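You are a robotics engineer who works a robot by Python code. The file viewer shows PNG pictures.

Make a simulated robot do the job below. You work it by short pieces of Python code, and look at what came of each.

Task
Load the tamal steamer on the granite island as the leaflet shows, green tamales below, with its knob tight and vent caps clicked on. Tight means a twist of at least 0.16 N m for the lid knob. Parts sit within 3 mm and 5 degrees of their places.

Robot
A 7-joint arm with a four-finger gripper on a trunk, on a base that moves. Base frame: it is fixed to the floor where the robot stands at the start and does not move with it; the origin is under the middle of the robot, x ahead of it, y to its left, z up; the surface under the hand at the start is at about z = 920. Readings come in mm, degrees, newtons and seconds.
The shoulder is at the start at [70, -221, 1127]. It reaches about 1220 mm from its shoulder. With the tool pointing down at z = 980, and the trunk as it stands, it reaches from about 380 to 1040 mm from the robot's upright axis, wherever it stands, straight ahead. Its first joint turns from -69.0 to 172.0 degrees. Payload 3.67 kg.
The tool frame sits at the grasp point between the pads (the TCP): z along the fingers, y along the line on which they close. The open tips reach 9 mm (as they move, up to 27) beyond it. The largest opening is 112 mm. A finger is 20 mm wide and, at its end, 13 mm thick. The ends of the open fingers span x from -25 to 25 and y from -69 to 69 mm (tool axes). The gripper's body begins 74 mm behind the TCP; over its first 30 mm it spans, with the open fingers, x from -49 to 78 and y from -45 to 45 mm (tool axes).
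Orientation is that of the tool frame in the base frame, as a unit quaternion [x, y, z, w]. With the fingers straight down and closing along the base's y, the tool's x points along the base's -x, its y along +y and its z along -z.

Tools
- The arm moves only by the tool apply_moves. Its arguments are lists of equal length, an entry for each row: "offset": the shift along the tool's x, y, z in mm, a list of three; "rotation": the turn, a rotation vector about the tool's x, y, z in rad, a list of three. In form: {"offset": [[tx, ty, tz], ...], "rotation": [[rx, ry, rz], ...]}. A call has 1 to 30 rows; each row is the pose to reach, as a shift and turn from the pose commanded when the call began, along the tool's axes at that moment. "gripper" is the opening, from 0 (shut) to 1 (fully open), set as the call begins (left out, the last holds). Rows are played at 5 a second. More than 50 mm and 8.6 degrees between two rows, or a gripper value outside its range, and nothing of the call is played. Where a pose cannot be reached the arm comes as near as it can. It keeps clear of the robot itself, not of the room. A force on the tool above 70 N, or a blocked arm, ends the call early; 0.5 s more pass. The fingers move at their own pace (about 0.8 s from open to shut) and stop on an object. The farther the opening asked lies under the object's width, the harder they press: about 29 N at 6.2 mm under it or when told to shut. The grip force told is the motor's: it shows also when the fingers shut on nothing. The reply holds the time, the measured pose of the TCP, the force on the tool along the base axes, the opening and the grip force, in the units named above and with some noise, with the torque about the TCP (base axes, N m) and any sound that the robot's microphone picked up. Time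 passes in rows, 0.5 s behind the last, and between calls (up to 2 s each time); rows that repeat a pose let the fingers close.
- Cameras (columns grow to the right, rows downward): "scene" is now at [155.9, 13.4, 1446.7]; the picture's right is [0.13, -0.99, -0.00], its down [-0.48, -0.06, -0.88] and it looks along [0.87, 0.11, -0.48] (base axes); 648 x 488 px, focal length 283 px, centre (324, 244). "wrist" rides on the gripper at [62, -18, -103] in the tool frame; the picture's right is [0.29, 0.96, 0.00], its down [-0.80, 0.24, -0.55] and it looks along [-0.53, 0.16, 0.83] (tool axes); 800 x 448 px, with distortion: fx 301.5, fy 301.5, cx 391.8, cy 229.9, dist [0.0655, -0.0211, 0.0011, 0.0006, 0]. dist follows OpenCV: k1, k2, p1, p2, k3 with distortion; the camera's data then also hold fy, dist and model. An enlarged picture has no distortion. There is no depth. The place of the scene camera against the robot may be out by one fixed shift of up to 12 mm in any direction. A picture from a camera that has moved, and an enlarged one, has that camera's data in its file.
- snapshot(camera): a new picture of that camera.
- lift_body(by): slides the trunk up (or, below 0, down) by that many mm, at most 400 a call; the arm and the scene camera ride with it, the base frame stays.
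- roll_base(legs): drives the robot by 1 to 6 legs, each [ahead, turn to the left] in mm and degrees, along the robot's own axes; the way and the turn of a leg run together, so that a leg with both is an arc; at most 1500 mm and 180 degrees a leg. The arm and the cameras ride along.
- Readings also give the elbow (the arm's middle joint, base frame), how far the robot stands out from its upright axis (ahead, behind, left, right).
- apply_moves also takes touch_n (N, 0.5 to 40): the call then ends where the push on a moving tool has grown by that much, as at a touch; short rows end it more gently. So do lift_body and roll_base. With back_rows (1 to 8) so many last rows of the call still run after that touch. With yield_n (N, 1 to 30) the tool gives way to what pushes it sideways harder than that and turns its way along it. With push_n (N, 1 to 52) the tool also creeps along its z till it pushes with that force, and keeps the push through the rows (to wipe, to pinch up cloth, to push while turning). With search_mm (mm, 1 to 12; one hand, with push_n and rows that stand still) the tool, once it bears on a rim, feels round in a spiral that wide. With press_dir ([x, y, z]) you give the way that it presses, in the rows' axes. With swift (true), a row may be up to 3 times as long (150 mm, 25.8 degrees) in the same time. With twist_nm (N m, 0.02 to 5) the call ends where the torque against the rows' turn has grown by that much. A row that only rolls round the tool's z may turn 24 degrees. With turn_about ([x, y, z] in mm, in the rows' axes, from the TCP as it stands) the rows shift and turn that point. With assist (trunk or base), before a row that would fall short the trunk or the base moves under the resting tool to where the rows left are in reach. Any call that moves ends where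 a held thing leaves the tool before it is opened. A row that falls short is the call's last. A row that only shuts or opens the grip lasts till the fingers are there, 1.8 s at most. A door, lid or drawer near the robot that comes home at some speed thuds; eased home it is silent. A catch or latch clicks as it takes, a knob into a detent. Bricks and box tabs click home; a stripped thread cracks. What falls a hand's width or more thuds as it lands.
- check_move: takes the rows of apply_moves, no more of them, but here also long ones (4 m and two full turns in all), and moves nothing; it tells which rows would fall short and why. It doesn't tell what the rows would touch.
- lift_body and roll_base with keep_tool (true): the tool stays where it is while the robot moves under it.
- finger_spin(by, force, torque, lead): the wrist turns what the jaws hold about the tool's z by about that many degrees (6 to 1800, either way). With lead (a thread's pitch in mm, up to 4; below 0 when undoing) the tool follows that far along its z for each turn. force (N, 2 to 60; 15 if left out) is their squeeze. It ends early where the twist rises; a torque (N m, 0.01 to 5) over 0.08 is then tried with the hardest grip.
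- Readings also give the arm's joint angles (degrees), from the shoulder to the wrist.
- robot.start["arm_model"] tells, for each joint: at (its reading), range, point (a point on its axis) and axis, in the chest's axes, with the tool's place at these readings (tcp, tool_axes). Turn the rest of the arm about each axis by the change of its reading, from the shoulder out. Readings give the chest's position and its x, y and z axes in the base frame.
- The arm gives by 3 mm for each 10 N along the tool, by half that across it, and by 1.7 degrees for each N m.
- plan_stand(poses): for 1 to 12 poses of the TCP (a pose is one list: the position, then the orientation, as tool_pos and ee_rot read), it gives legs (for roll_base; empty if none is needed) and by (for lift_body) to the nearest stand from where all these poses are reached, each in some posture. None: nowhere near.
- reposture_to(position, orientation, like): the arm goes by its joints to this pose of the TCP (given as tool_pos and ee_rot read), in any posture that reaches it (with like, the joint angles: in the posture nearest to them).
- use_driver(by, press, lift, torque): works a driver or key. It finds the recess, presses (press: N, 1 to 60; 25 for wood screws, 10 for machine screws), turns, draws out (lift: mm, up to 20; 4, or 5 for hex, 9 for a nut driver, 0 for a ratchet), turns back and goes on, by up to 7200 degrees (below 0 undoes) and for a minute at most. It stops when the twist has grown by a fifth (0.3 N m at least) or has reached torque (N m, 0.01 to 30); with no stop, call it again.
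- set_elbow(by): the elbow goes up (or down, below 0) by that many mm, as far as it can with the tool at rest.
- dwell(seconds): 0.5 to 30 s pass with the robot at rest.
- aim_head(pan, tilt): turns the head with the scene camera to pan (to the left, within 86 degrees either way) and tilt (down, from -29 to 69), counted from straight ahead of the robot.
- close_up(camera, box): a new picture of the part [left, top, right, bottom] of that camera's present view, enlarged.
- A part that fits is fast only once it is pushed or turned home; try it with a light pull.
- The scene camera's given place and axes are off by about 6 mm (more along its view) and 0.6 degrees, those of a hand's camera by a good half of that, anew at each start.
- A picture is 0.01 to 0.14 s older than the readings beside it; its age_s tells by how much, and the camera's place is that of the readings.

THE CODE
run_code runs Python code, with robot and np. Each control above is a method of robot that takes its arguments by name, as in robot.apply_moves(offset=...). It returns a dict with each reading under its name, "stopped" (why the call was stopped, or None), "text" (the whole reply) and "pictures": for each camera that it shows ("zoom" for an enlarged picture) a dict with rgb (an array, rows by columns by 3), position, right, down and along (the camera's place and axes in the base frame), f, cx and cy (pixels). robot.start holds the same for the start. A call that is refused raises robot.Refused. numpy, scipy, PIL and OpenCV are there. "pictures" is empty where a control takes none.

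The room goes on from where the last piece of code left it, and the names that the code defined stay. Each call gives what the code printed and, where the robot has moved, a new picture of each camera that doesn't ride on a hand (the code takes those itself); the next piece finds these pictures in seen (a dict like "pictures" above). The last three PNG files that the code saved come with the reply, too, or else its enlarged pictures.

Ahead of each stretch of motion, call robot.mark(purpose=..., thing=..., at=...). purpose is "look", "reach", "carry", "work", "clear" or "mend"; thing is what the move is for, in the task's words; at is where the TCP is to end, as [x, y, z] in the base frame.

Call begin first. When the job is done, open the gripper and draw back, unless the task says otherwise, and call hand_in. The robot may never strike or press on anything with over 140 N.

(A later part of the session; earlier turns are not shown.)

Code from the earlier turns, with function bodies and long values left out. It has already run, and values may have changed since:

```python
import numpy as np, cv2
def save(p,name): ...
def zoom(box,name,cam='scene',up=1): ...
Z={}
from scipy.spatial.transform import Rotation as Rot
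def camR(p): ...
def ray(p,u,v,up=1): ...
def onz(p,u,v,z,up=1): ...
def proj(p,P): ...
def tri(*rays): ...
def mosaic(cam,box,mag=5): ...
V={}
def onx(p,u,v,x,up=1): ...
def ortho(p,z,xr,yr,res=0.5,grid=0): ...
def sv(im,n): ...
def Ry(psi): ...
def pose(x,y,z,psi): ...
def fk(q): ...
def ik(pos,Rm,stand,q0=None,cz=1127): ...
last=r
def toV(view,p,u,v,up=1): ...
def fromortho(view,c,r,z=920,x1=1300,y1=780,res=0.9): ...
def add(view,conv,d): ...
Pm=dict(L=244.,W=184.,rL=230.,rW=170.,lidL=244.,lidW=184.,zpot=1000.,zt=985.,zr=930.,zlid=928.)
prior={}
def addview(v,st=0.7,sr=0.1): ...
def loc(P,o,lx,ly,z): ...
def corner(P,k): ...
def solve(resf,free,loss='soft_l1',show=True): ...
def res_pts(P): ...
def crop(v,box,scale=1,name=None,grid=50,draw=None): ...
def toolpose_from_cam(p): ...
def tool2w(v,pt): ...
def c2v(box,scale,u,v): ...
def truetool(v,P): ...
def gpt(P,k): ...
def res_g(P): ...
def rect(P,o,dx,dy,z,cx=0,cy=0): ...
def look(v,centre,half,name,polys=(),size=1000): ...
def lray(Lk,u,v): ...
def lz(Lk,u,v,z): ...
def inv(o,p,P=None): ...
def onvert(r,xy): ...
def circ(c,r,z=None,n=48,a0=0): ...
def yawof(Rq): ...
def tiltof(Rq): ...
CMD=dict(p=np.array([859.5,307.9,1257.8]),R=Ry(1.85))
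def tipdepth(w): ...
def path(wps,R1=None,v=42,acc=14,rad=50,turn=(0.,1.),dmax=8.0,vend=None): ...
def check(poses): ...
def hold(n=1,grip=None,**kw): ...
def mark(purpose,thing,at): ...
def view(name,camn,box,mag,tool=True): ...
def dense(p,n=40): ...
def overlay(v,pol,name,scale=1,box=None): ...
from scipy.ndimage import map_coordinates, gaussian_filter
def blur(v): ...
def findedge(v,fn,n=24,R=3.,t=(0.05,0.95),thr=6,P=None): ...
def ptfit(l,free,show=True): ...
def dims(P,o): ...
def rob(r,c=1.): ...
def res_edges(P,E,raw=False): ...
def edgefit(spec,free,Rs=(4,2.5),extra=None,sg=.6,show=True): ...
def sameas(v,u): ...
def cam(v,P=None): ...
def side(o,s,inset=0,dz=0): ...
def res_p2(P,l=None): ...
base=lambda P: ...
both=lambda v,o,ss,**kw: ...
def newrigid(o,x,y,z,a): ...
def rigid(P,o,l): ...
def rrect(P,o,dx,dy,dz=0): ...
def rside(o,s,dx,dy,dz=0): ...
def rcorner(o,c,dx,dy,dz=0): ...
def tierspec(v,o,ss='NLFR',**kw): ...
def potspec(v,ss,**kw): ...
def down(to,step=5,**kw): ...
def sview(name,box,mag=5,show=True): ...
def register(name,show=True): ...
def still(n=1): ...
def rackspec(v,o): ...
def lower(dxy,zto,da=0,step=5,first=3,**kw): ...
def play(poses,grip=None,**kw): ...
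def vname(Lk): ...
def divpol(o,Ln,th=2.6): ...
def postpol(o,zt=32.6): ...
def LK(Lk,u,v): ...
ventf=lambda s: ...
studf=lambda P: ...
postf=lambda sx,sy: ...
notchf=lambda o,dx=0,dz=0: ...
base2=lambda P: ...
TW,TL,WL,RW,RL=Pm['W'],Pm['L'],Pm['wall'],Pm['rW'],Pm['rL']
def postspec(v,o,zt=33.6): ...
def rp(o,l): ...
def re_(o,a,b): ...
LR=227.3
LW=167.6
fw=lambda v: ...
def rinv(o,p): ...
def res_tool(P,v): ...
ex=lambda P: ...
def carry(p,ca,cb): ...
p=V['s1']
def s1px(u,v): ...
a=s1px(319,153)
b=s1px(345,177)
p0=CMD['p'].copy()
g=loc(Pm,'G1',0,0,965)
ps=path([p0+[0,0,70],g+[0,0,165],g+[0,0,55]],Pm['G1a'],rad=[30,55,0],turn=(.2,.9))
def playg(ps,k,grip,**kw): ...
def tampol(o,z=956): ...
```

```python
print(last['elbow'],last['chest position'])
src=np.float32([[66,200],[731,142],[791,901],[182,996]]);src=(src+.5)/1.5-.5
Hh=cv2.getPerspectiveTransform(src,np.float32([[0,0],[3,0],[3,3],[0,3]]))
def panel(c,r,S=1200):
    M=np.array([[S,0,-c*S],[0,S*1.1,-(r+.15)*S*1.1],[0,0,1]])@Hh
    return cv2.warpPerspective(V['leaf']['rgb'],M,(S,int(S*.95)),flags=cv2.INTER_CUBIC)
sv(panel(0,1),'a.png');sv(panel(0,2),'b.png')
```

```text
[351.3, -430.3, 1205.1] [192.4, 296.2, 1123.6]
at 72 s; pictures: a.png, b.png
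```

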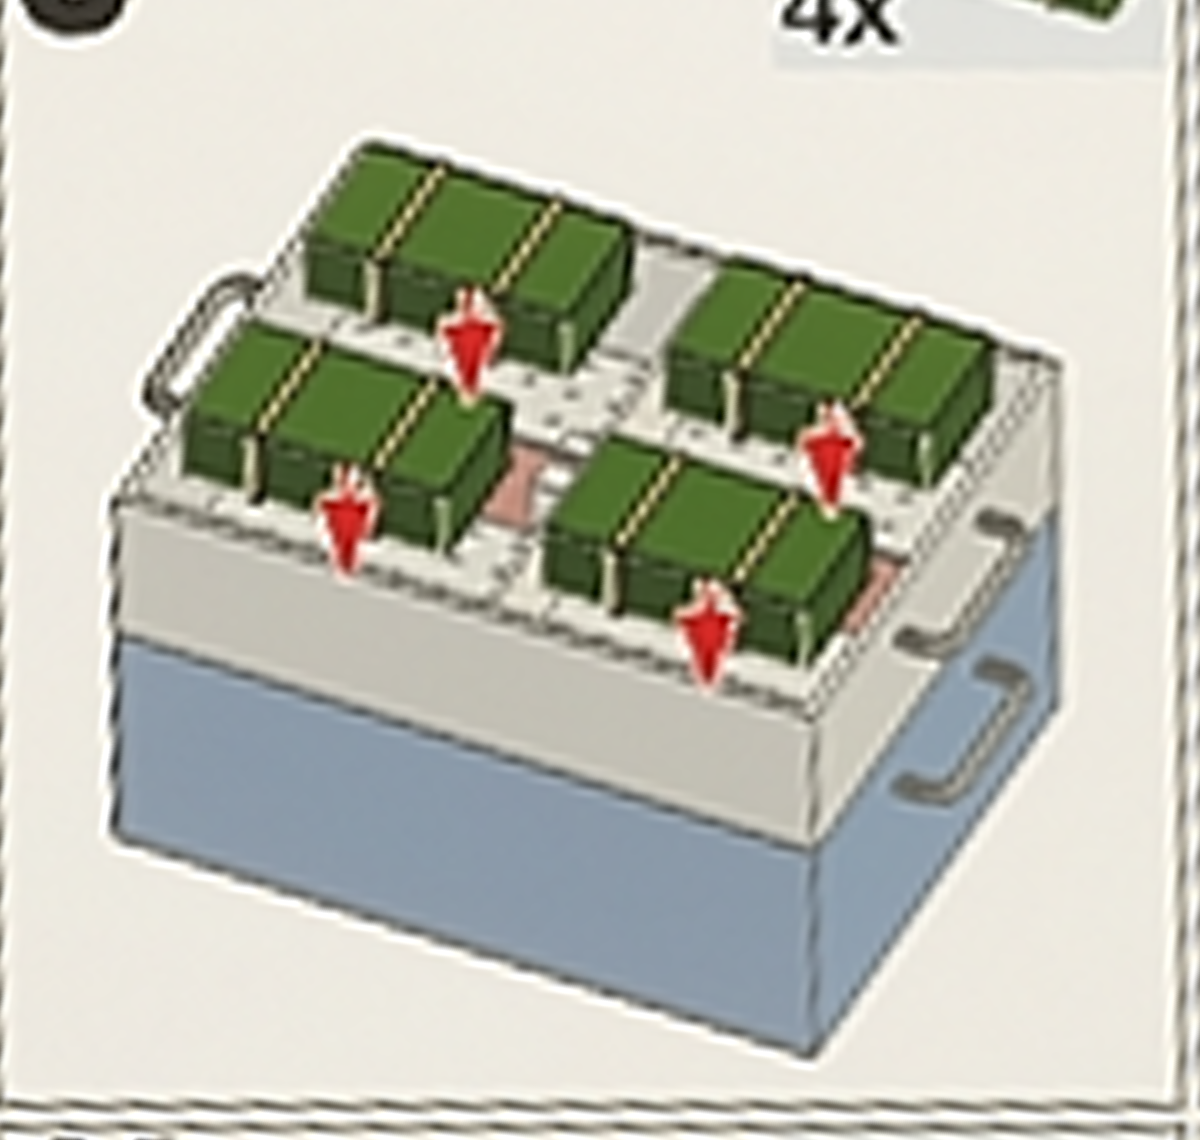

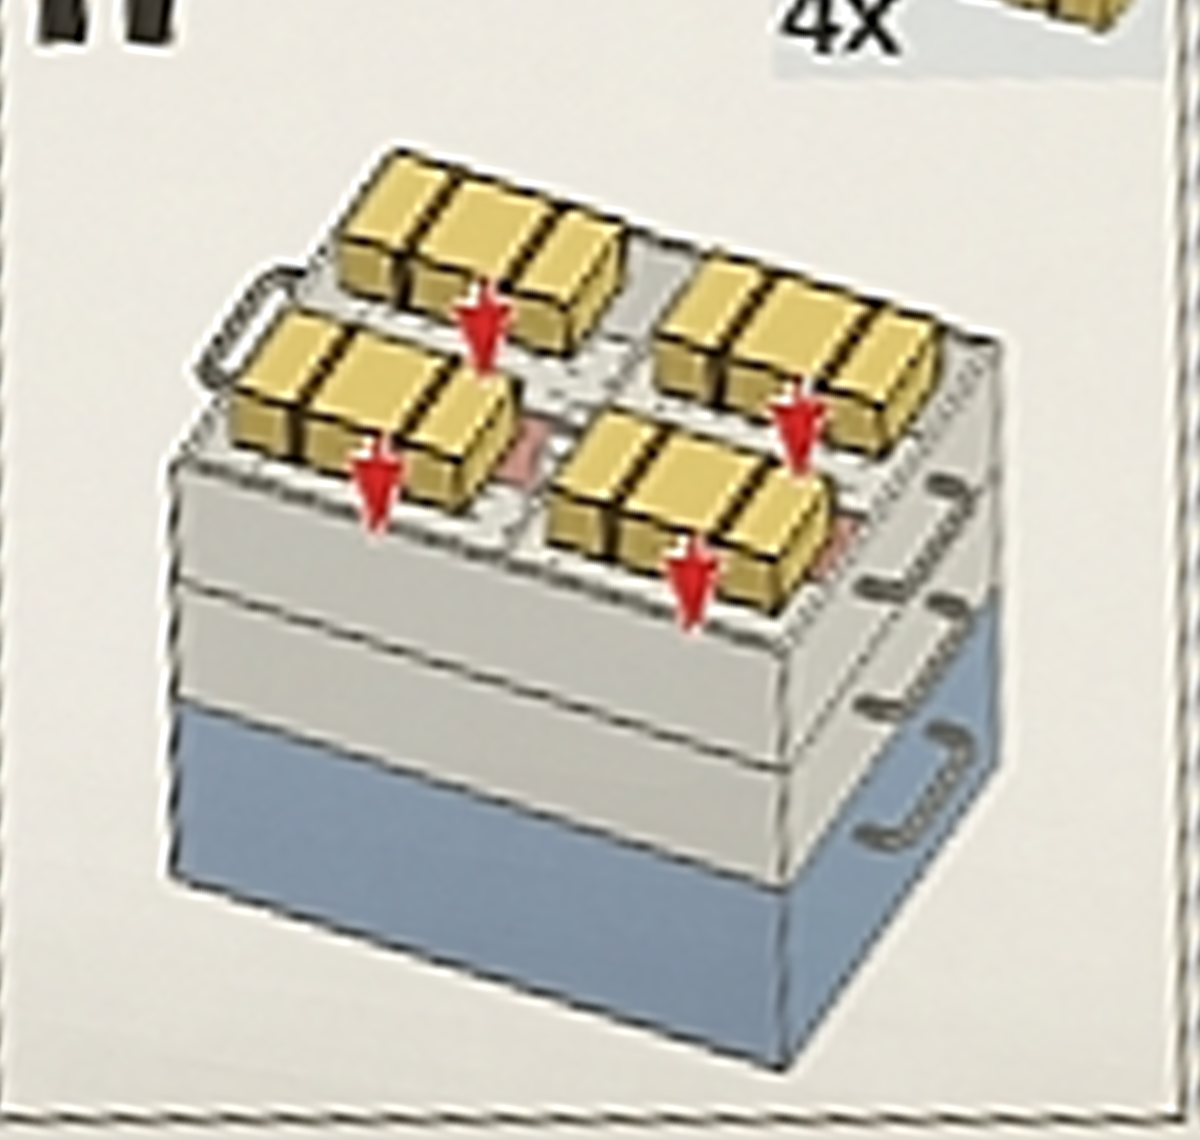

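```python
a,b=truetool('w0',Pm);c=cam('s0')
def ontool(u,v,xt=24.5):
    o,d=ray(c,*toV('s0',Z['grip'],u,v,2));o=b.T@(o-a);d=b.T@d;return o+d*(xt-o[0])/d[0]
for uv in [(300,880),(272,866),(266,850),(269,825),(266,800),(258,770),(252,740),(248,700),(246,665),(230,650),(224,625),(330,875),(327,700)]:
    p=ontool(*uv);print(uv,'beyond pad face %.1f  above tip %.1f'%(p[1]-55.9,9.2-p[2]))
for uv in [(960,912),(990,895),(996,875),(996,850),(1004,825),(1018,795),(1030,760),(1036,730),(1042,695),(1073,655),(920,900)]:
    p=ontool(*uv);print(uv,'beyond pad face %.1f  above tip %.1f'%(-p[1]-55.9,9.2-p[2]))
```

```text
(300, 880) beyond pad face 6.2  above tip -1.7
(272, 866) beyond pad face 11.7  above tip 0.9
(266, 850) beyond pad face 12.9  above tip 4.2
(269, 825) beyond pad face 12.3  above tip 9.3
(266, 800) beyond pad face 12.9  above tip 14.4
(258, 770) beyond pad face 14.4  above tip 20.3
(252, 740) beyond pad face 15.6  above tip 26.2
(248, 700) beyond pad face 16.3  above tip 34.0
(246, 665) beyond pad face 16.7  above tip 40.8
(230, 650) beyond pad face 19.7  above tip 43.6
(224, 625) beyond pad face 20.8  above tip 48.3
(330, 875) beyond pad face 0.4  above tip -0.4
(327, 700) beyond pad face 1.4  above tip 34.7
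(960, 912) beyond pad face 7.4  above tip -2.0
(990, 895) beyond pad face 12.4  above tip 1.7
(996, 875) beyond pad face 13.0  above tip 5.8
(996, 850) beyond pad face 12.4  above tip 10.8
(1004, 825) beyond pad face 13.2  above tip 15.7
(1018, 795) beyond pad face 15.0  above tip 21.7
(1030, 760) beyond pad face 16.2  above tip 28.5
(1036, 730) beyond pad face 16.5  above tip 34.2
(1042, 695) beyond pad face 16.7  above tip 40.8
(1073, 655) beyond pad face 21.1  above tip 48.4
(920, 900) beyond pad face -0.3  above tip 0.1
at 72 s; pictures: none, as the robot has not moved
```

```python
def wcam(box=[230,0,640,260],mag=2):
    """one sharp wrist picture, with the calibrated mount"""
    p=robot.close_up(camera='wrist',box=box)['pictures']['zoom'];p=dict(p);p['cam']='wrist';V['tmp']=p;addview('tmp');return cam('tmp')
def patch(c,origin,Rm,xr,yr,res=0.25):
    xs=np.arange(xr[0],xr[1],res);ys=np.arange(yr[0],yr[1],res);X,Y=np.meshgrid(xs,ys,indexing='ij')
    P3=np.array(origin)+X.reshape(-1,1)*Rm[:,0]+Y.reshape(-1,1)*Rm[:,1];uv=proj(c,P3).astype(np.float32)
    return cv2.remap(c['rgb'],uv[:,0].reshape(X.shape),uv[:,1].reshape(X.shape),cv2.INTER_CUBIC).astype(np.float32),xs,ys
def ties(c,origin,Rm,green,which=(-20,20),name=None):
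    """ties in a plane through origin: shift along the length, turn, shift across"""
    im,xs,ys=patch(c,origin,Rm,(-55,55),(-35,35));r_,g_,b_=im[...,0],im[...,1],im[...,2]
    sc=(r_-g_)/(g_+10) if green else (r_-g_)/(r_+10)-0.3*(g_/255)
    if name: sv(np.ascontiguousarray(im[::-1,::-1]).astype(np.uint8),name)
    out=[];ends=[]
    for x0 in which:
        row=[]
        for ya,yb in((-16,-6),(6,16)):
            pr=sc[:,(ys>ya)&(ys<yb)].mean(1);pr=np.convolve(pr,np.ones(5)/5,'same');m=np.abs(xs-x0)<7;seg=pr[m];base_=np.median(seg);w=np.clip(seg-(base_+seg.max())/2,0,None)
            row.append(((xs[m]*w).sum()/w.sum()-x0,seg.max()-base_))
        out.append(row)
    o=np.array(out);return o[:,:,0].mean(),-np.degrees((o[:,1,0]-o[:,0,0]).mean()/22),o[:,:,1].min(),np.ptp(o[:,:,0].mean(1))
def Rz(a): return Rot.from_euler('z',a,degrees=True).as_matrix()
c=wcam();print(ties(c,loc(Pm,'G1',0,0,956.5),Rz(Pm['G1a']),True,name='a.png'))
g=loc(Pm,'G1',0.7,0.5,967.3)
play(path([g],v=24,acc=10,vend=7))
hold(1,grip=44.5)
c=wcam();sv(c['rgb'],'b.png');a,b=toolpose_from_cam(V['tmp'])
print(ties(c,a+b@[0,0,10.8],b@np.diag([-1,1,-1]),True,name='c.png'))
```

```text
(np.float64(0.9461223131479732), np.float64(0.13705331390385592), np.float64(0.30631479024887087), np.float64(0.14207055281655023))
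t=73.7 n=6 pos [672.  -69.4 968.2] err [2.2 0.8 0.9] yaw 8.83 tilt [-0.47, 0.08] F [-0.2, -0.4, -0.4] T [-0.03, 0.01, 0.02] w 68.2 g 0.0 q [151.2, 81.7, 35.4, 137.2, -80.1, -89.2, 44.5] stopped None ["joints allow a turn about the tool's z of: [130.0, -210.0]"]
t=74.4 n=1 pos [669.6 -68.4 968.9] err [-0.2  1.8  1.6] yaw 8.83 tilt [-0.47, 0.19] F [-1.1, -0.6, 1.4] T [0.02, -0.03, 0.03] w 45.7 g 6.9 q [151.3, 81.9, 35.4, 137.3, -80.1, -89.3, 44.5] stopped None ['mean force: [-0.11, -0.01, 0.94]', "joints allow a turn about the tool's z of: [130.0, -210.0]"]
(np.float64(-2.850073367381846), np.float64(0.015107936966155554), np.float64(0.35934191644191743), np.float64(0.2741227034930418))
at 74 s; pictures: scene, a.png, b.png, c.png
```

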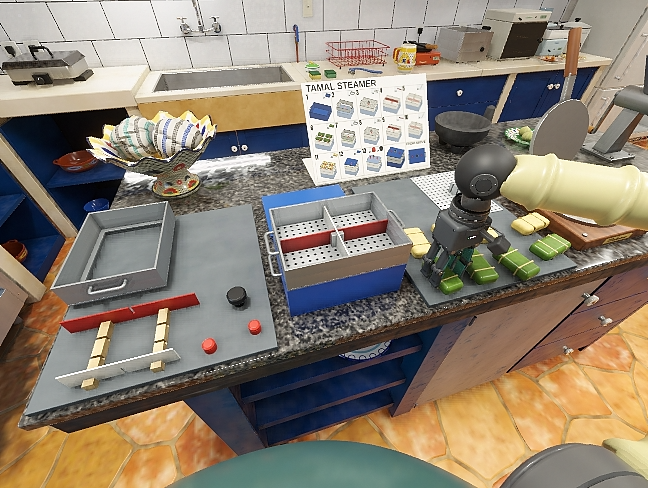

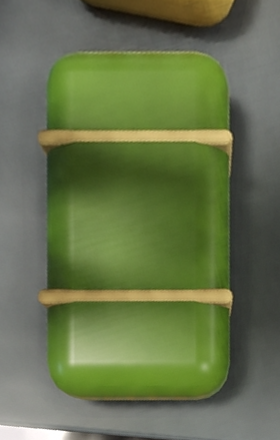

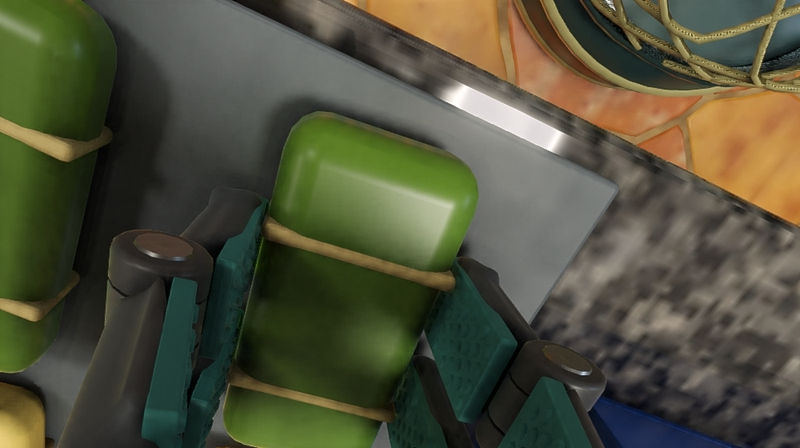

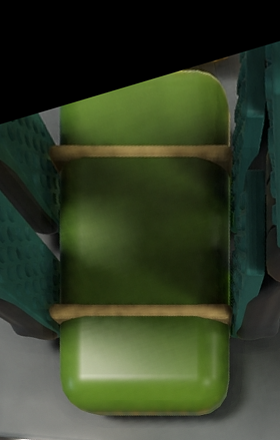

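```python
def inhand(green,zt):
    c=wcam();a,b=toolpose_from_cam(V['tmp']);t=ties(c,a+b@[0,0,zt],b@np.diag([-1,1,-1]),green,name='c.png');print('in hand',np.round(t,2).tolist(),'zt %.1f'%zt);return np.array([-t[0],0,zt+13])
def cell(K,sx,sy,held,tilt=3.):
    Rt=Rot.from_rotvec(Rz(Pm[K+'a'])[:,1]*np.radians(-sx*tilt))*Ry(Pm[K+'a']+90)
    cen=rigid(Pm,K,[sx*44.5,sy*62,13.8]);return cen-Rt.apply(held),Rt,cen
held=inhand(True,12.0)
tgt,Rt,cen=cell('K1',1,-1,held)
mark('carry','first green tamal',tgt)
p0=CMD['p'].copy()
ps=path([np.r_[p0[:2],tgt[2]+85],tgt+[0,0,85],tgt+[0,0,50]],Rt,v=42,acc=12,rad=[40,28,0],turn=(.12,.9),dmax=8.2)
print(len(ps),check(ps))
play(ps);print(last['elbow'])
view('w17','wrist',[100,0,720,330],2)
def tierpol(T,K): return [rrect(Pm,T,TW,TL),rrect(Pm,T,TW-2*WL,TL-2*WL),rrect(Pm,K,2.5,LR,36.7),rrect(Pm,K,LW,2.5,36.7)]
overlay('w17',tierpol('T1','K1'),'a.png');
```

```text
in hand [-2.25, 0.01, 0.34, 0.13] zt 12.0
17 every row is in reach
t=78.1 n=17 pos [ 798.1   93.1 1098.7] err [0.7 0.3 0.4] yaw 93.97 tilt [2.59, 0.09] F [0.2, -0.6, -0.6] T [0.01, -0.01, 0.01] w 45.7 g 6.4 q [138.1, 52.1, 56.3, 121.5, -65.2, -80.6, -32.9] stopped None ["joints allow a turn about the tool's z of: [280.0, -140.0]"]
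[522.5, -306.2, 1368.3]
at 78 s; pictures: scene, c.png, a.png
```

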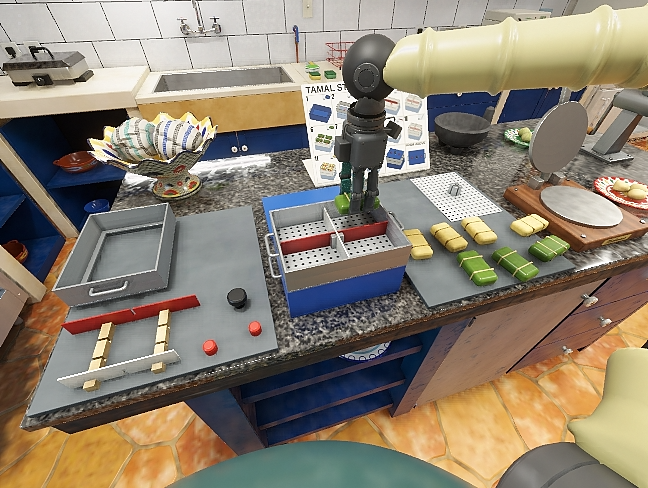

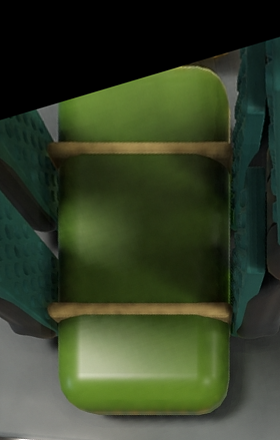

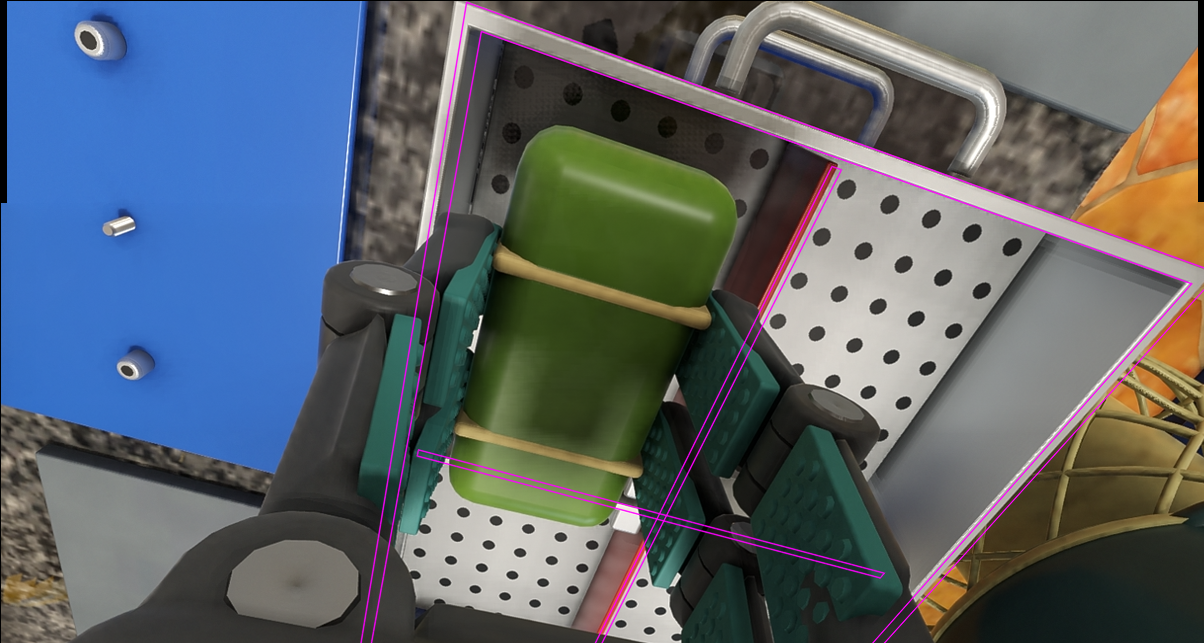

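```python
pv=V['w17']
occ=np.array([(545,112),(745,178),(750,285),(815,372),(890,420),(925,590),(1210,640),(1210,900),(0,900),(60,630),(255,500),(312,360),(312,262),(410,245),(432,203),(495,205),(512,140)],float)
OCC=((occ-[pv['cx'],pv['cy']])/pv['f']).astype(np.float32)
def visible(c,uv,poly):
    n=(uv-[c['cx'],c['cy']])/c['f'];return np.array([cv2.pointPolygonTest(poly,(float(a),float(b)),False)<0 for a,b in n],bool)
def tieredges(T,K=None):
    e=[rside(T,s,TW-2*i,TL-2*i) for s in 'NLFR' for i in(0,WL)]
    return e
def fitview(v,edges,poly,rng_=3.5,show=True):
    """place of a wrist view from known edges"""
    for i in range(3): prior[f'{v}_{i}']=(0,1.5 if i<2 else 1.)
    for i in range(3,6): prior[f'{v}_{i}']=(0,.2)
    im=blur(v);gm=np.sqrt((cv2.Sobel(im,-1,1,0)**2+cv2.Sobel(im,-1,0,1)**2).sum(2));gm=cv2.GaussianBlur(np.minimum(gm,150),(0,0),1.5);H,Wd=gm.shape
    c=cam(v);X=np.concatenate([np.linspace(*fn(Pm),60) for fn in edges]);X=X[(X-c['position'])@c['along']>20];uv=proj(c,X)
    X=X[(uv[:,0]>20)&(uv[:,0]<Wd-20)&(uv[:,1]>16)&(uv[:,1]<H-16)&visible(c,uv,poly)]
    best=max((map_coordinates(gm,proj(c,X-[dx,dy,dz]).T[::-1],order=1).mean(),dx,dy,dz) for dx in np.arange(-rng_,rng_+.1,.35) for dy in np.arange(-rng_,rng_+.1,.35) for dz in(-2,-1,0,1,2))
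    for i in range(3): Pm[f'{v}_{i}']+=best[i+1]
    for R in (4,2.5):
        E=[]
        for fn in edges:
            uv=findedge(v,fn,n=60,R=R,t=(.02,.98))
            if len(uv): uv=uv[visible(cam(v),uv,poly)]
            E.append((v,fn,uv,.6))
        solve(lambda P:res_edges(P,E),fw(v),loss='linear',show=False)
    if show: print(v,'delta',[round(Pm[k],2) for k in fw(v)],'edges',' '.join('%d/%.1f'%(len(e[2]),np.median(res_edges(Pm,[e],1))) if len(e[2]) else '-' for e in E))
    return truetool(v,Pm)
a,b=fitview('w17',tieredges('T1'),OCC)
overlay('w17',tierpol('T1','K1'),'a.png')
def tamal_now(v,K,green,held):
    a,b=truetool(v,Pm);t=ties(cam(v),a+b@[0,0,held[2]-13],b@np.diag([-1,1,-1]),green)
    cen=a+b@[-t[0],0,held[2]];print('tool',a,'cmd',CMD['p'],'tilt',np.round(np.degrees(b[:2,2]),2).tolist(),'ties',np.round(t,2).tolist(),'tamal in rack frame',np.round(rinv(K,cen),2).tolist());return cen
cn=tamal_now('w17','K1',True,held)
```

```text
w17 delta [-1.85, -0.06, -0.73, -0.06, 0.09, -0.1] edges 27/-0.1 26/0.1 - - 11/-0.1 - 57/0.0 59/-0.4
tool [ 799.4   94.  1099. ] cmd [ 797.4   92.8 1098.3] tilt [2.63, -0.01] ties [-2.27, 0.04, 0.26, 0.11] tamal in rack frame [46.4, -61.05, 64.56]
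at 78 s; pictures: a.png
```

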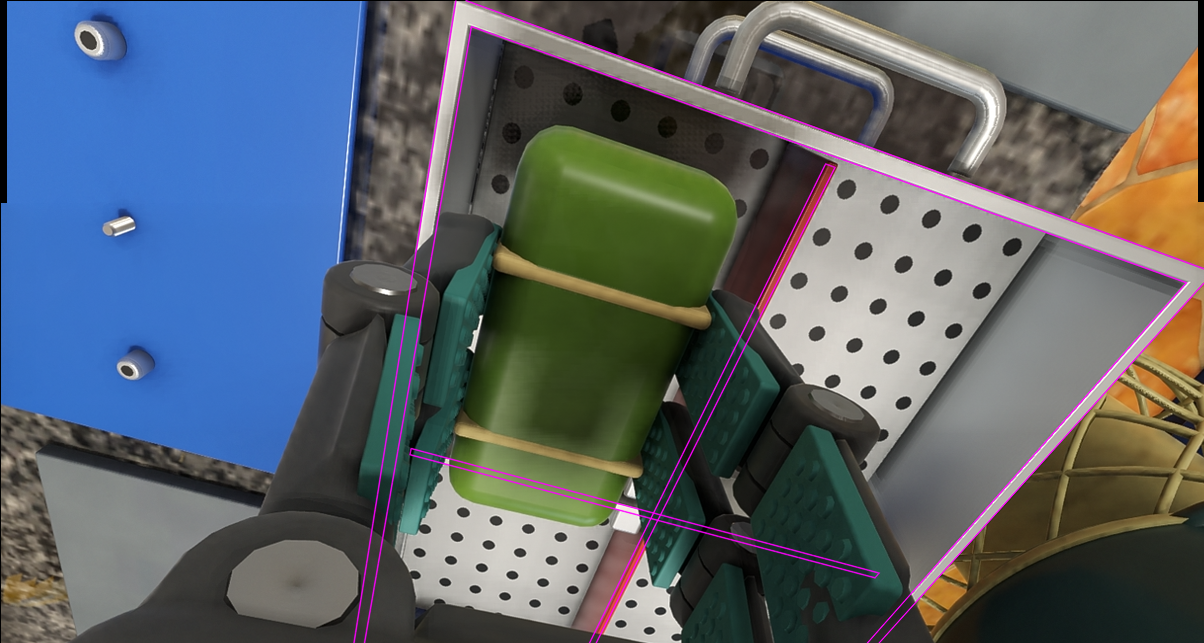

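```python
def setdown(K,sx,sy,cn,**kw):
    d=rigid(Pm,K,[sx*44.5-0.3,sy*62,13.3])-cn
    return lower(d[:2],CMD['p'][2]+d[2],first=4,touch_n=4,**kw)
setdown('K1',1,-1,cn)
view('w18','wrist',[100,0,720,330],2)
a,b=fitview('w18',tieredges('T1'),OCC)
overlay('w18',tierpol('T1','K1'),'a.png')
cn=tamal_now('w18','K1',True,held)
zoom([290,170,410,260],'b.png',up=1.6);
```

```text
t=80.8 n=11 pos [ 795.9   92.4 1049.4] err [0.6 0.7 2.4] yaw 93.97 tilt [2.59, 0.25] F [-1.1, 1.0, 2.7] T [-0.02, 0.15, 0.0] w 45.7 g 6.4 q [135.5, 52.5, 54.0, 123.8, -69.1, -76.9, -31.2] stopped None ["joints allow a turn about the tool's z of: [290.0, -140.0]"]
w18 delta [-0.47, 0.98, 0.6, -0.04, -0.01, 0.09] edges 4/-0.8 5/0.5 - - 8/0.0 - 31/0.2 44/-0.6
tool [ 796.4   93.3 1049.1] cmd [ 795.3   91.7 1047. ] tilt [2.64, 0.06] ties [-2.05, -0.39, 0.26, 0.12] tamal in rack frame [43.42, -61.24, 14.66]
at 81 s; pictures: scene, a.png, b.png
```

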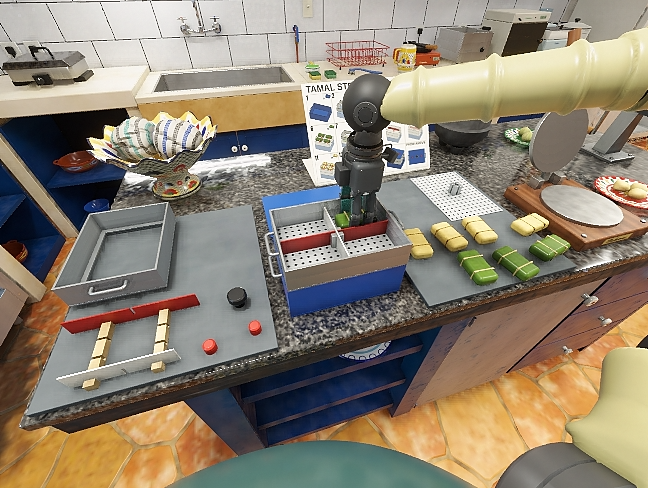

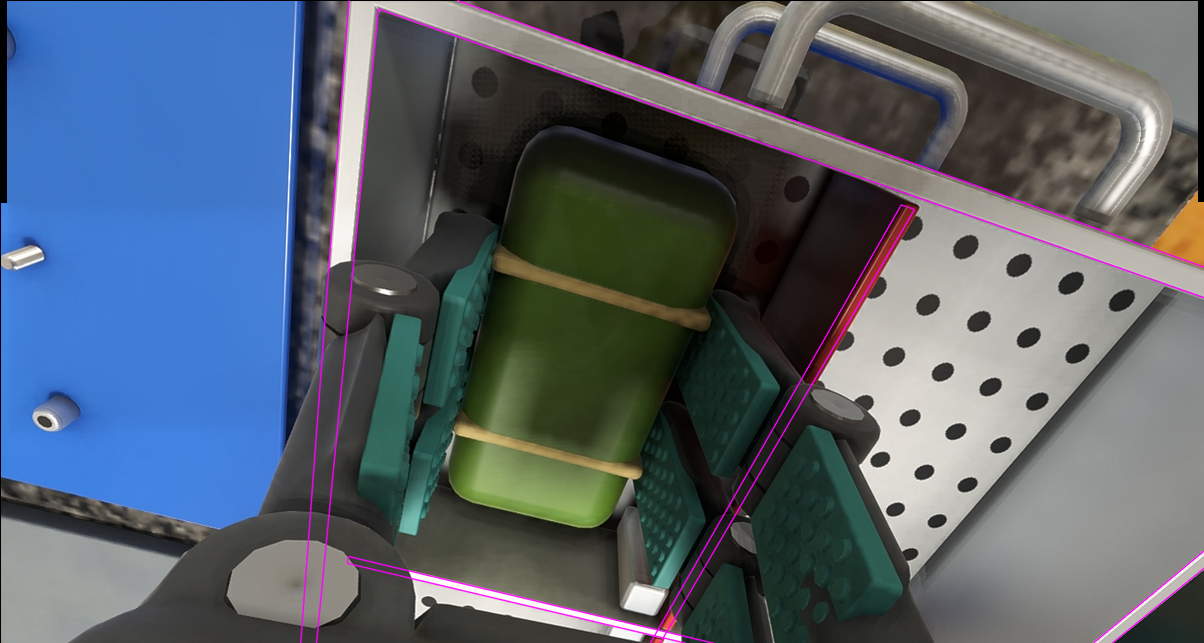

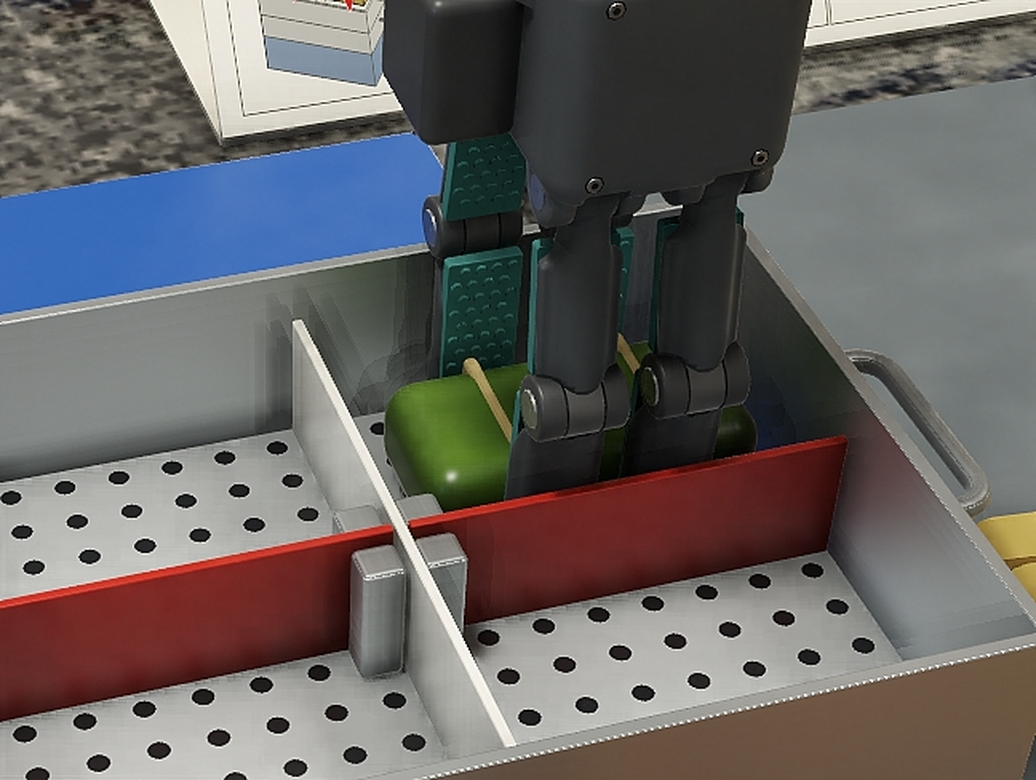

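```python
def across(c,origin,Rm,green):
    im,xs,ys=patch(c,origin,Rm,(-14,14),(-34,34));im=cv2.GaussianBlur(im,(0,0),1.5);r_,g_,b_=im[...,0],im[...,1],im[...,2]
    m=((g_-b_)/(g_+10)>0.3)&((g_>r_) if green else (r_>g_))&((r_>b_));f=m.mean(0)>.5;idx=np.where(f)[0]
    return (ys[idx[0]]+ys[idx[-1]])/2,ys[idx[-1]]-ys[idx[0]]
def release_tamal(name):
    mark('clear',name,CMD['p']+[0,0,70]);hold(1,grip=50.5)
def goto_tamal(o,name,wps0=None):
    p0=CMD['p'].copy();g=loc(Pm,o,0,0,967.0);mark('reach',name,g)
    zt=p0[2]+78
    ps=path([np.r_[p0[:2],zt],np.r_[g[:2],zt-(0 if g[1]>-100 else 15)],g+[0,0,52]],Pm[o+'a'],v=44,acc=13,rad=[26,50,0],turn=(.17,.93),dmax=8.2)
    t=check(ps);assert t.startswith('every'),t
    r=play(ps);print('elbow',r['elbow']);assert not r['stopped']
def pick_tamal(o):
    green=o[0]=='G';c=wcam();sv(c['rgb'],'b.png');t=ties(c,loc(Pm,o,0,0,956.5),Rz(Pm[o+'a']),green,which=(-20,20));ac=across(c,loc(Pm,o,0,0,948),Rz(Pm[o+'a']),green)
    print(o,'ties',np.round(t,2).tolist(),'across',np.round(ac,1).tolist())
    assert abs(t[0])<3.5 and abs(t[1])<3 and t[2]>.1 and t[3]<1.2 and abs(ac[0])<3.5 and 41<ac[1]<51,'not where expected'
    g=loc(Pm,o,t[0]*.3,ac[0]*.3,967.0)
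    r=play(path([g],v=24,acc=10,vend=7),grip=66);z1=r['tool_pos'][2];assert not r['stopped']
    r=hold(1,grip=43.5);assert 43.6<r['width']<49 and r['grasp_force']>4
    return inhand(green,np.mean([z1,r['tool_pos'][2],g[2]+1])-956.5)
nv=[20]
def carry_tamal(o,name,T,K,sx,sy,held):
    tgt,Rt,cen=cell(K,sx,sy,held);mark('carry',name,tgt);p0=CMD['p'].copy()
    ps=path([np.r_[p0[:2],tgt[2]+85],tgt+[0,0,85],tgt+[0,0,50]],Rt,v=44,acc=12,rad=[45,28,0],turn=(.12,.9),dmax=8.2)
    t=check(ps);assert t.startswith('every'),t
    r=play(ps);print('elbow',r['elbow']);assert not r['stopped']
    return measure_tamal(o,T,K,held)
def measure_tamal(o,T,K,held):
    v='w%d'%nv[0];nv[0]+=1;view(v,'wrist',[60,0,780,330],2);fitview(v,tieredges(T),OCC);overlay(v,tierpol(T,K),'a.png')
    return tamal_now(v,K,o[0]=='G',held)
release_tamal('first green tamal')
goto_tamal('G2','second green tamal')
held=pick_tamal('G2')
cn=carry_tamal('G2','second green tamal','T1','K1',1,1,held)
```

```text
t=81.4 n=1 pos [ 796.3   92.4 1048. ] err [1.  0.7 1. ] yaw 94.30 tilt [2.67, 0.18] F [0.3, -0.2, -0.3] T [0.01, 0.01, -0.03] w 50.3 g 0.0 q [135.4, 52.6, 54.0, 123.8, -69.2, -76.9, -31.7] stopped None ['mean force: [-0.34, 0.37, 1.22]', "joints allow a turn about the tool's z of: [290.0, -140.0]"]
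t=85.6 n=19 pos [ 676.5 -159.9 1019.4] err [1.2 0.9 0.4] yaw 0.12 tilt [-0.23, 0.23] F [-0.1, -0.2, 0.0] T [0.03, -0.01, -0.02] w 50.3 g 0.0 q [152.0, 93.1, 44.6, 130.8, -80.8, -104.4, 41.8] stopped None ["joints allow a turn about the tool's z of: [130.0, -210.0]"]
elbow [307.8, -440.4, 1116.5]
G2 ties [1.85, -0.35, 0.28, 0.13] across [-1.4, 48.2]
t=87.1 n=6 pos [ 677.  -159.6  969. ] err [1.2 1.6 2. ] yaw 0.23 tilt [-0.23, 0.23] F [-0.1, 0.0, 0.1] T [-0.01, 0.01, -0.05] w 65.4 g 0.0 q [148.9, 94.9, 41.6, 131.8, -85.8, -100.6, 41.0] stopped None ["joints allow a turn about the tool's z of: [130.0, -210.0]"]
t=88.1 n=1 pos [ 677.3 -159.3  969. ] err [1.5 1.9 2. ] yaw 0.12 tilt [-0.23, 0.34] F [-0.7, 0.7, 1.7] T [0.01, 0.03, -0.01] w 45.5 g 4.8 q [149.0, 95.0, 41.7, 131.9, -85.8, -100.8, 40.9] stopped None ['mean force: [-0.15, 0.14, 0.79]', "joints allow a turn about the tool's z of: [130.0, -210.0]"]
in hand [-1.49, 0.21, 0.32, 0.17] zt 12.2
t=92.6 n=20 pos [ 790.5  216.5 1098. ] err [ 1.7  0.8 -0.4] yaw 94.14 tilt [2.66, 0.34] F [1.1, 0.8, -0.8] T [0.02, 0.02, 0.0] w 45.0 g 7.6 q [131.3, 40.6, 65.6, 120.2, -63.8, -78.4, -21.6] stopped None ["joints allow a turn about the tool's z of: [260.0, -150.0]"]
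elbow [600.1, -222.9, 1391.1]
w20 delta [-1.8, -0.13, 0.74, -0.09, 0.13, 0.03] edges 34/-0.1 35/0.1 - - 1/2.6 10/-0.0 - -
tool [ 789.9  216.4 1098.5] cmd [ 788.8  215.7 1098.4] tilt [2.63, 0.25] ties [-1.62, 0.06, 0.3, 0.08] tamal in rack frame [45.55, 62.46, 63.82]
at 93 s; pictures: scene, b.png, c.png, a.png
```

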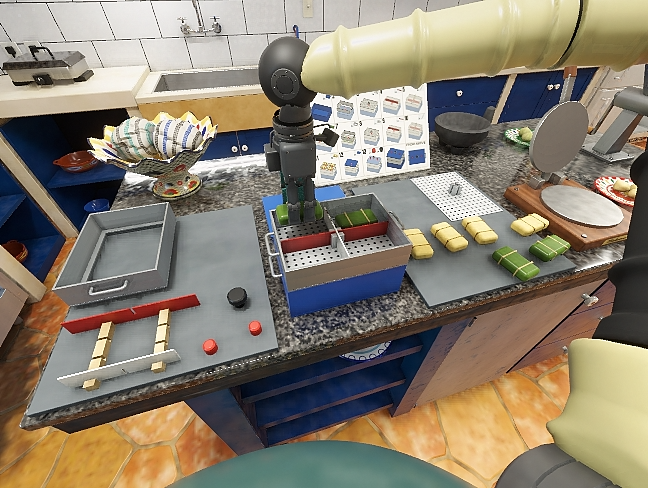

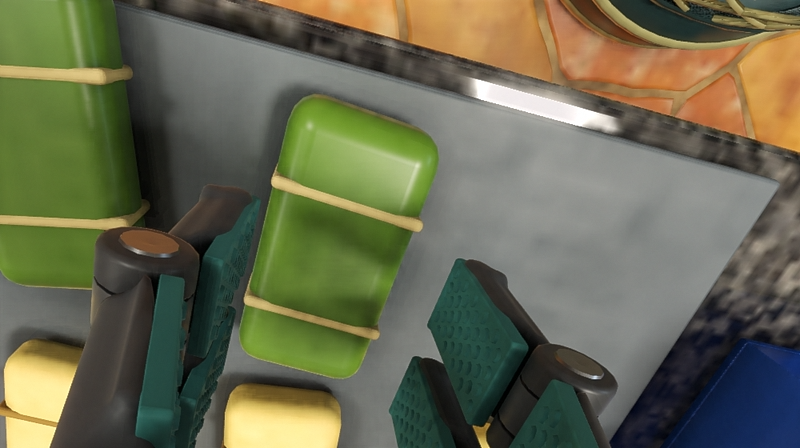

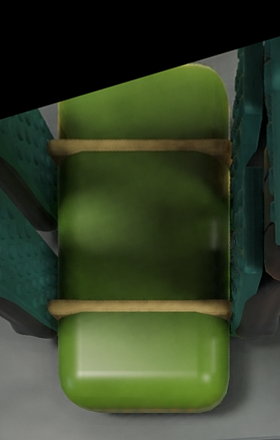

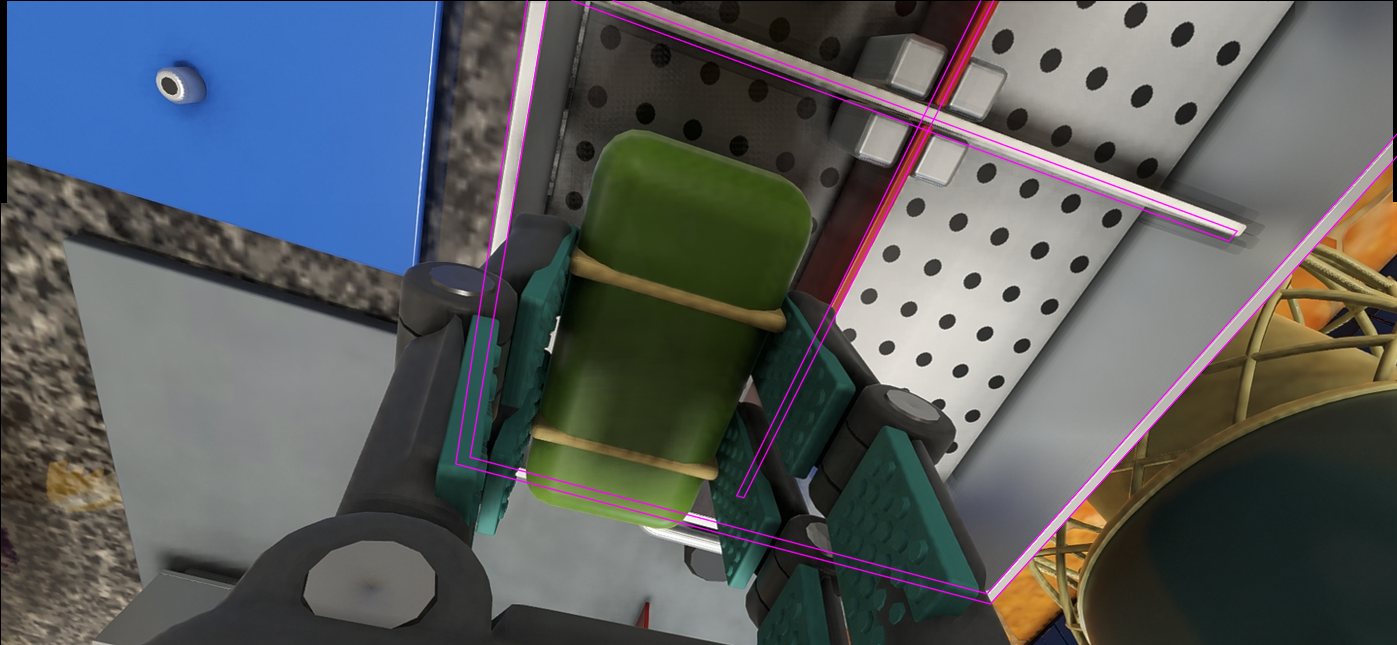

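```python
def tieredges(T,K=None):
    K='K'+T[1]
    e=[rside(T,s,TW-2*i,TL-2*i) for s in 'NLFR' for i in(0,WL)]
    e+=[re_(K,[-80,WY[K]+s*1.25,36.6],[80,WY[K]+s*1.25,36.6]) for s in(-1,1)]
    return e
WY={'K1':-0.2}
for i in range(6): Pm[f'w20_{i}']=0.
fitview('w20',tieredges('T1'),OCC);cn=tamal_now('w20','K1',True,held)
def setdown(K,sx,sy,cn,**kw):
    d=rigid(Pm,K,[sx*44.7-0.2,sy*62-0.3,13.6])-cn
    return lower(d[:2],CMD['p'][2]+d[2],first=4,touch_n=4,**kw)
setdown('K1',1,1,cn)
cn=measure_tamal('G2','T1','K1',held)
```

```text
w20 delta [-1.87, 1.59, 0.7, -0.07, 0.18, -0.01] edges 33/-0.1 35/0.1 - - - 10/0.0 - - 54/0.3 57/-0.3
tool [ 789.8  218.  1098.4] cmd [ 788.8  215.7 1098.4] tilt [2.62, 0.22] ties [-1.62, 0.06, 0.3, 0.08] tamal in rack frame [45.5, 64.11, 63.76]
t=95.6 n=11 pos [ 789.5  213.1 1049.8] err [ 1.6 -0.1  1.5] yaw 94.14 tilt [2.74, 0.42] F [-0.4, -0.9, -1.2] T [0.03, 0.02, 0.02] w 45.0 g 7.2 q [128.8, 40.8, 63.1, 122.4, -67.8, -74.8, -20.0] stopped stopped in row 11: the force on the tool changed by as much as was asked; the commanded pose now lies on the row's line, as far along as the tool got ["joints allow a turn about the tool's z of: [270.0, -150.0]", "stopped in row 11: the force on the tool changed by as much as was asked; the commanded pose now lies on the row's line, as far along as the tool got"]
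w21 delta [-1.11, 0.15, -0.68, -0.01, -0.0, -0.06] edges 11/-0.5 12/0.4 - - 4/2.2 8/-0.2 - - 53/0.2 30/-2.1
tool [ 789.   214.7 1050.2] cmd [ 787.9  213.2 1049.8] tilt [2.83, 0.23] ties [-1.49, -0.11, 0.3, 0.02] tamal in rack frame [44.62, 60.97, 15.53]
at 96 s; pictures: scene, a.png
```

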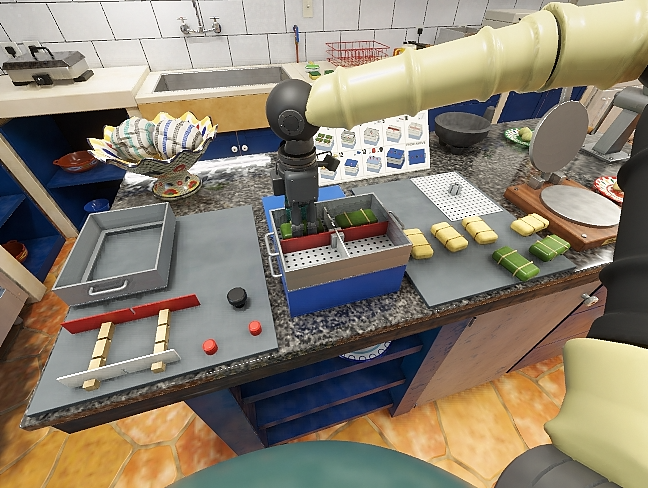

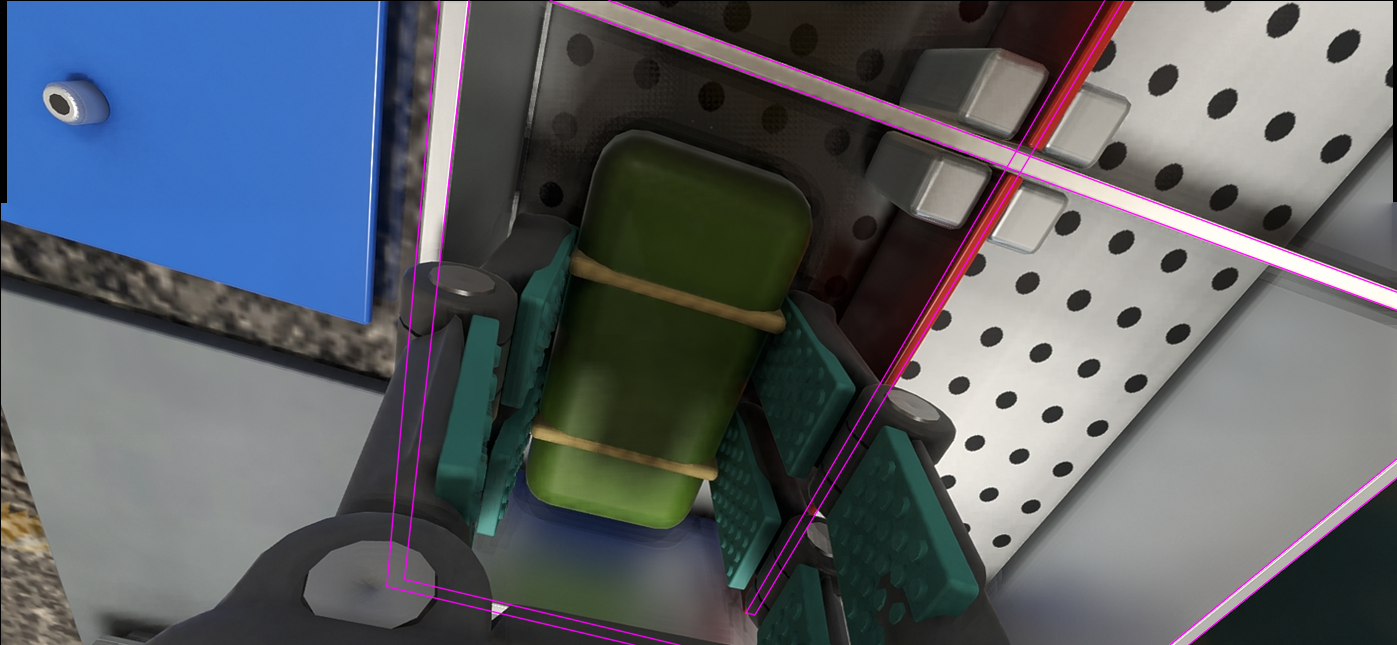

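```python
def setdown(K,sx,sy,cn,**kw):
    d=rigid(Pm,K,[sx*44.7-0.3,sy*62,14.0])-cn
    return lower(d[:2],CMD['p'][2]+d[2],first=4,touch_n=4,**kw)
def pick_tamal(o):
    green=o[0]=='G';c=wcam();sv(c['rgb'],'b.png');t=ties(c,loc(Pm,o,0,0,956.5),Rz(Pm[o+'a']),green,which=(-20,20));ac=across(c,loc(Pm,o,0,0,948),Rz(Pm[o+'a']),green)
    print(o,'ties',np.round(t,2).tolist(),'across',np.round(ac,1).tolist())
    assert abs(t[0])<3.5 and abs(t[1])<3 and t[2]>.1 and t[3]<1.2 and abs(ac[0])<3.5 and 41<ac[1]<51,'not where expected'
    g=loc(Pm,o,0,0,966.3)+[-1,-1,0]
    r=play(path([g],v=24,acc=10,vend=7),grip=66);z1=r['tool_pos'][2];assert not r['stopped']
    r=hold(1,grip=42.5);assert 43<r['width']<49 and r['grasp_force']>4
    return inhand(green,np.mean([z1,r['tool_pos'][2],g[2]+1.3])-956.5)
release_tamal('second green tamal')
goto_tamal('G3','third green tamal')
held=pick_tamal('G3')
cn=carry_tamal('G3','third green tamal','T1','K1',-1,-1,held)
```

```text
t=96.3 n=1 pos [ 789.   213.5 1049.4] err [ 1.1  0.3 -0.4] yaw 94.14 tilt [2.66, 0.5] F [-0.4, -0.2, 0.3] T [-0.02, -0.02, 0.02] w 49.9 g 0.0 q [128.8, 40.7, 63.1, 122.5, -67.8, -74.7, -19.9] stopped None ['mean force: [-0.39, -0.1, -0.52]', "joints allow a turn about the tool's z of: [270.0, -150.0]"]
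t=100.7 n=19 pos [ 668.3 -253.3 1018.9] err [ 0.6  0.2 -0.1] yaw 13.78 tilt [0.13, -0.1] F [0.0, 0.6, -0.1] T [-0.02, 0.0, -0.02] w 49.9 g 0.1 q [140.7, 100.2, 59.5, 124.7, -85.2, -110.7, 15.7] stopped None ["joints allow a turn about the tool's z of: [150.0, -180.0]"]
elbow [260.3, -442.1, 1069.0]
G3 ties [1.17, 0.24, 0.3, 0.25] across [-1.4, 47.8]
t=102.1 n=6 pos [ 667.8 -254.2  963.8] err [ 1.1  0.3 -2.5] yaw 13.78 tilt [0.0, 0.0] F [0.1, 1.2, -0.2] T [0.04, 0.02, -0.01] w 66.1 g 0.2 q [137.8, 102.5, 56.4, 125.9, -89.7, -106.4, 14.3] stopped None ["joints allow a turn about the tool's z of: [150.0, -180.0]"]
t=102.7 n=1 pos [ 668.4 -253.6  966.4] err [1.7 0.9 0.1] yaw 13.78 tilt [0.11, 0.01] F [-0.2, -0.4, 1.8] T [0.02, 0.02, -0.01] w 44.6 g 7.7 q [137.9, 102.4, 56.4, 125.9, -89.5, -106.3, 14.4] stopped None ['mean force: [-0.19, 0.53, 1.26]', "joints allow a turn about the tool's z of: [150.0, -180.0]"]
in hand [-1.15, 0.04, 0.29, 0.05] zt 9.4
t=107.8 n=18 pos [ 713.1   86.5 1096.3] err [1.9 0.9 0.6] yaw 94.13 tilt [-3.15, -0.19] F [-0.3, 0.4, -1.0] T [0.04, 0.0, -0.03] w 44.6 g 10.4 q [110.0, 60.9, 93.3, 129.4, -66.1, -100.7, -21.2] stopped None ["joints allow a turn about the tool's z of: [200.0, -150.0]"]
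elbow [550.6, -350.9, 1226.8]
w22 delta [-0.59, -0.67, 0.1, -0.1, 0.04, -0.09] edges 9/0.4 8/-0.7 - - 42/-0.0 46/0.1 10/0.6 33/0.1 19/0.3 19/-0.2
tool [ 713.2   85.9 1095.5] cmd [ 711.2   85.6 1095.7] tilt [-3.02, -0.19] ties [-1.22, 0.02, 0.25, 0.01] tamal in rack frame [-42.45, -61.94, 63.62]
at 108 s; pictures: scene, b.png, c.png, a.png
```

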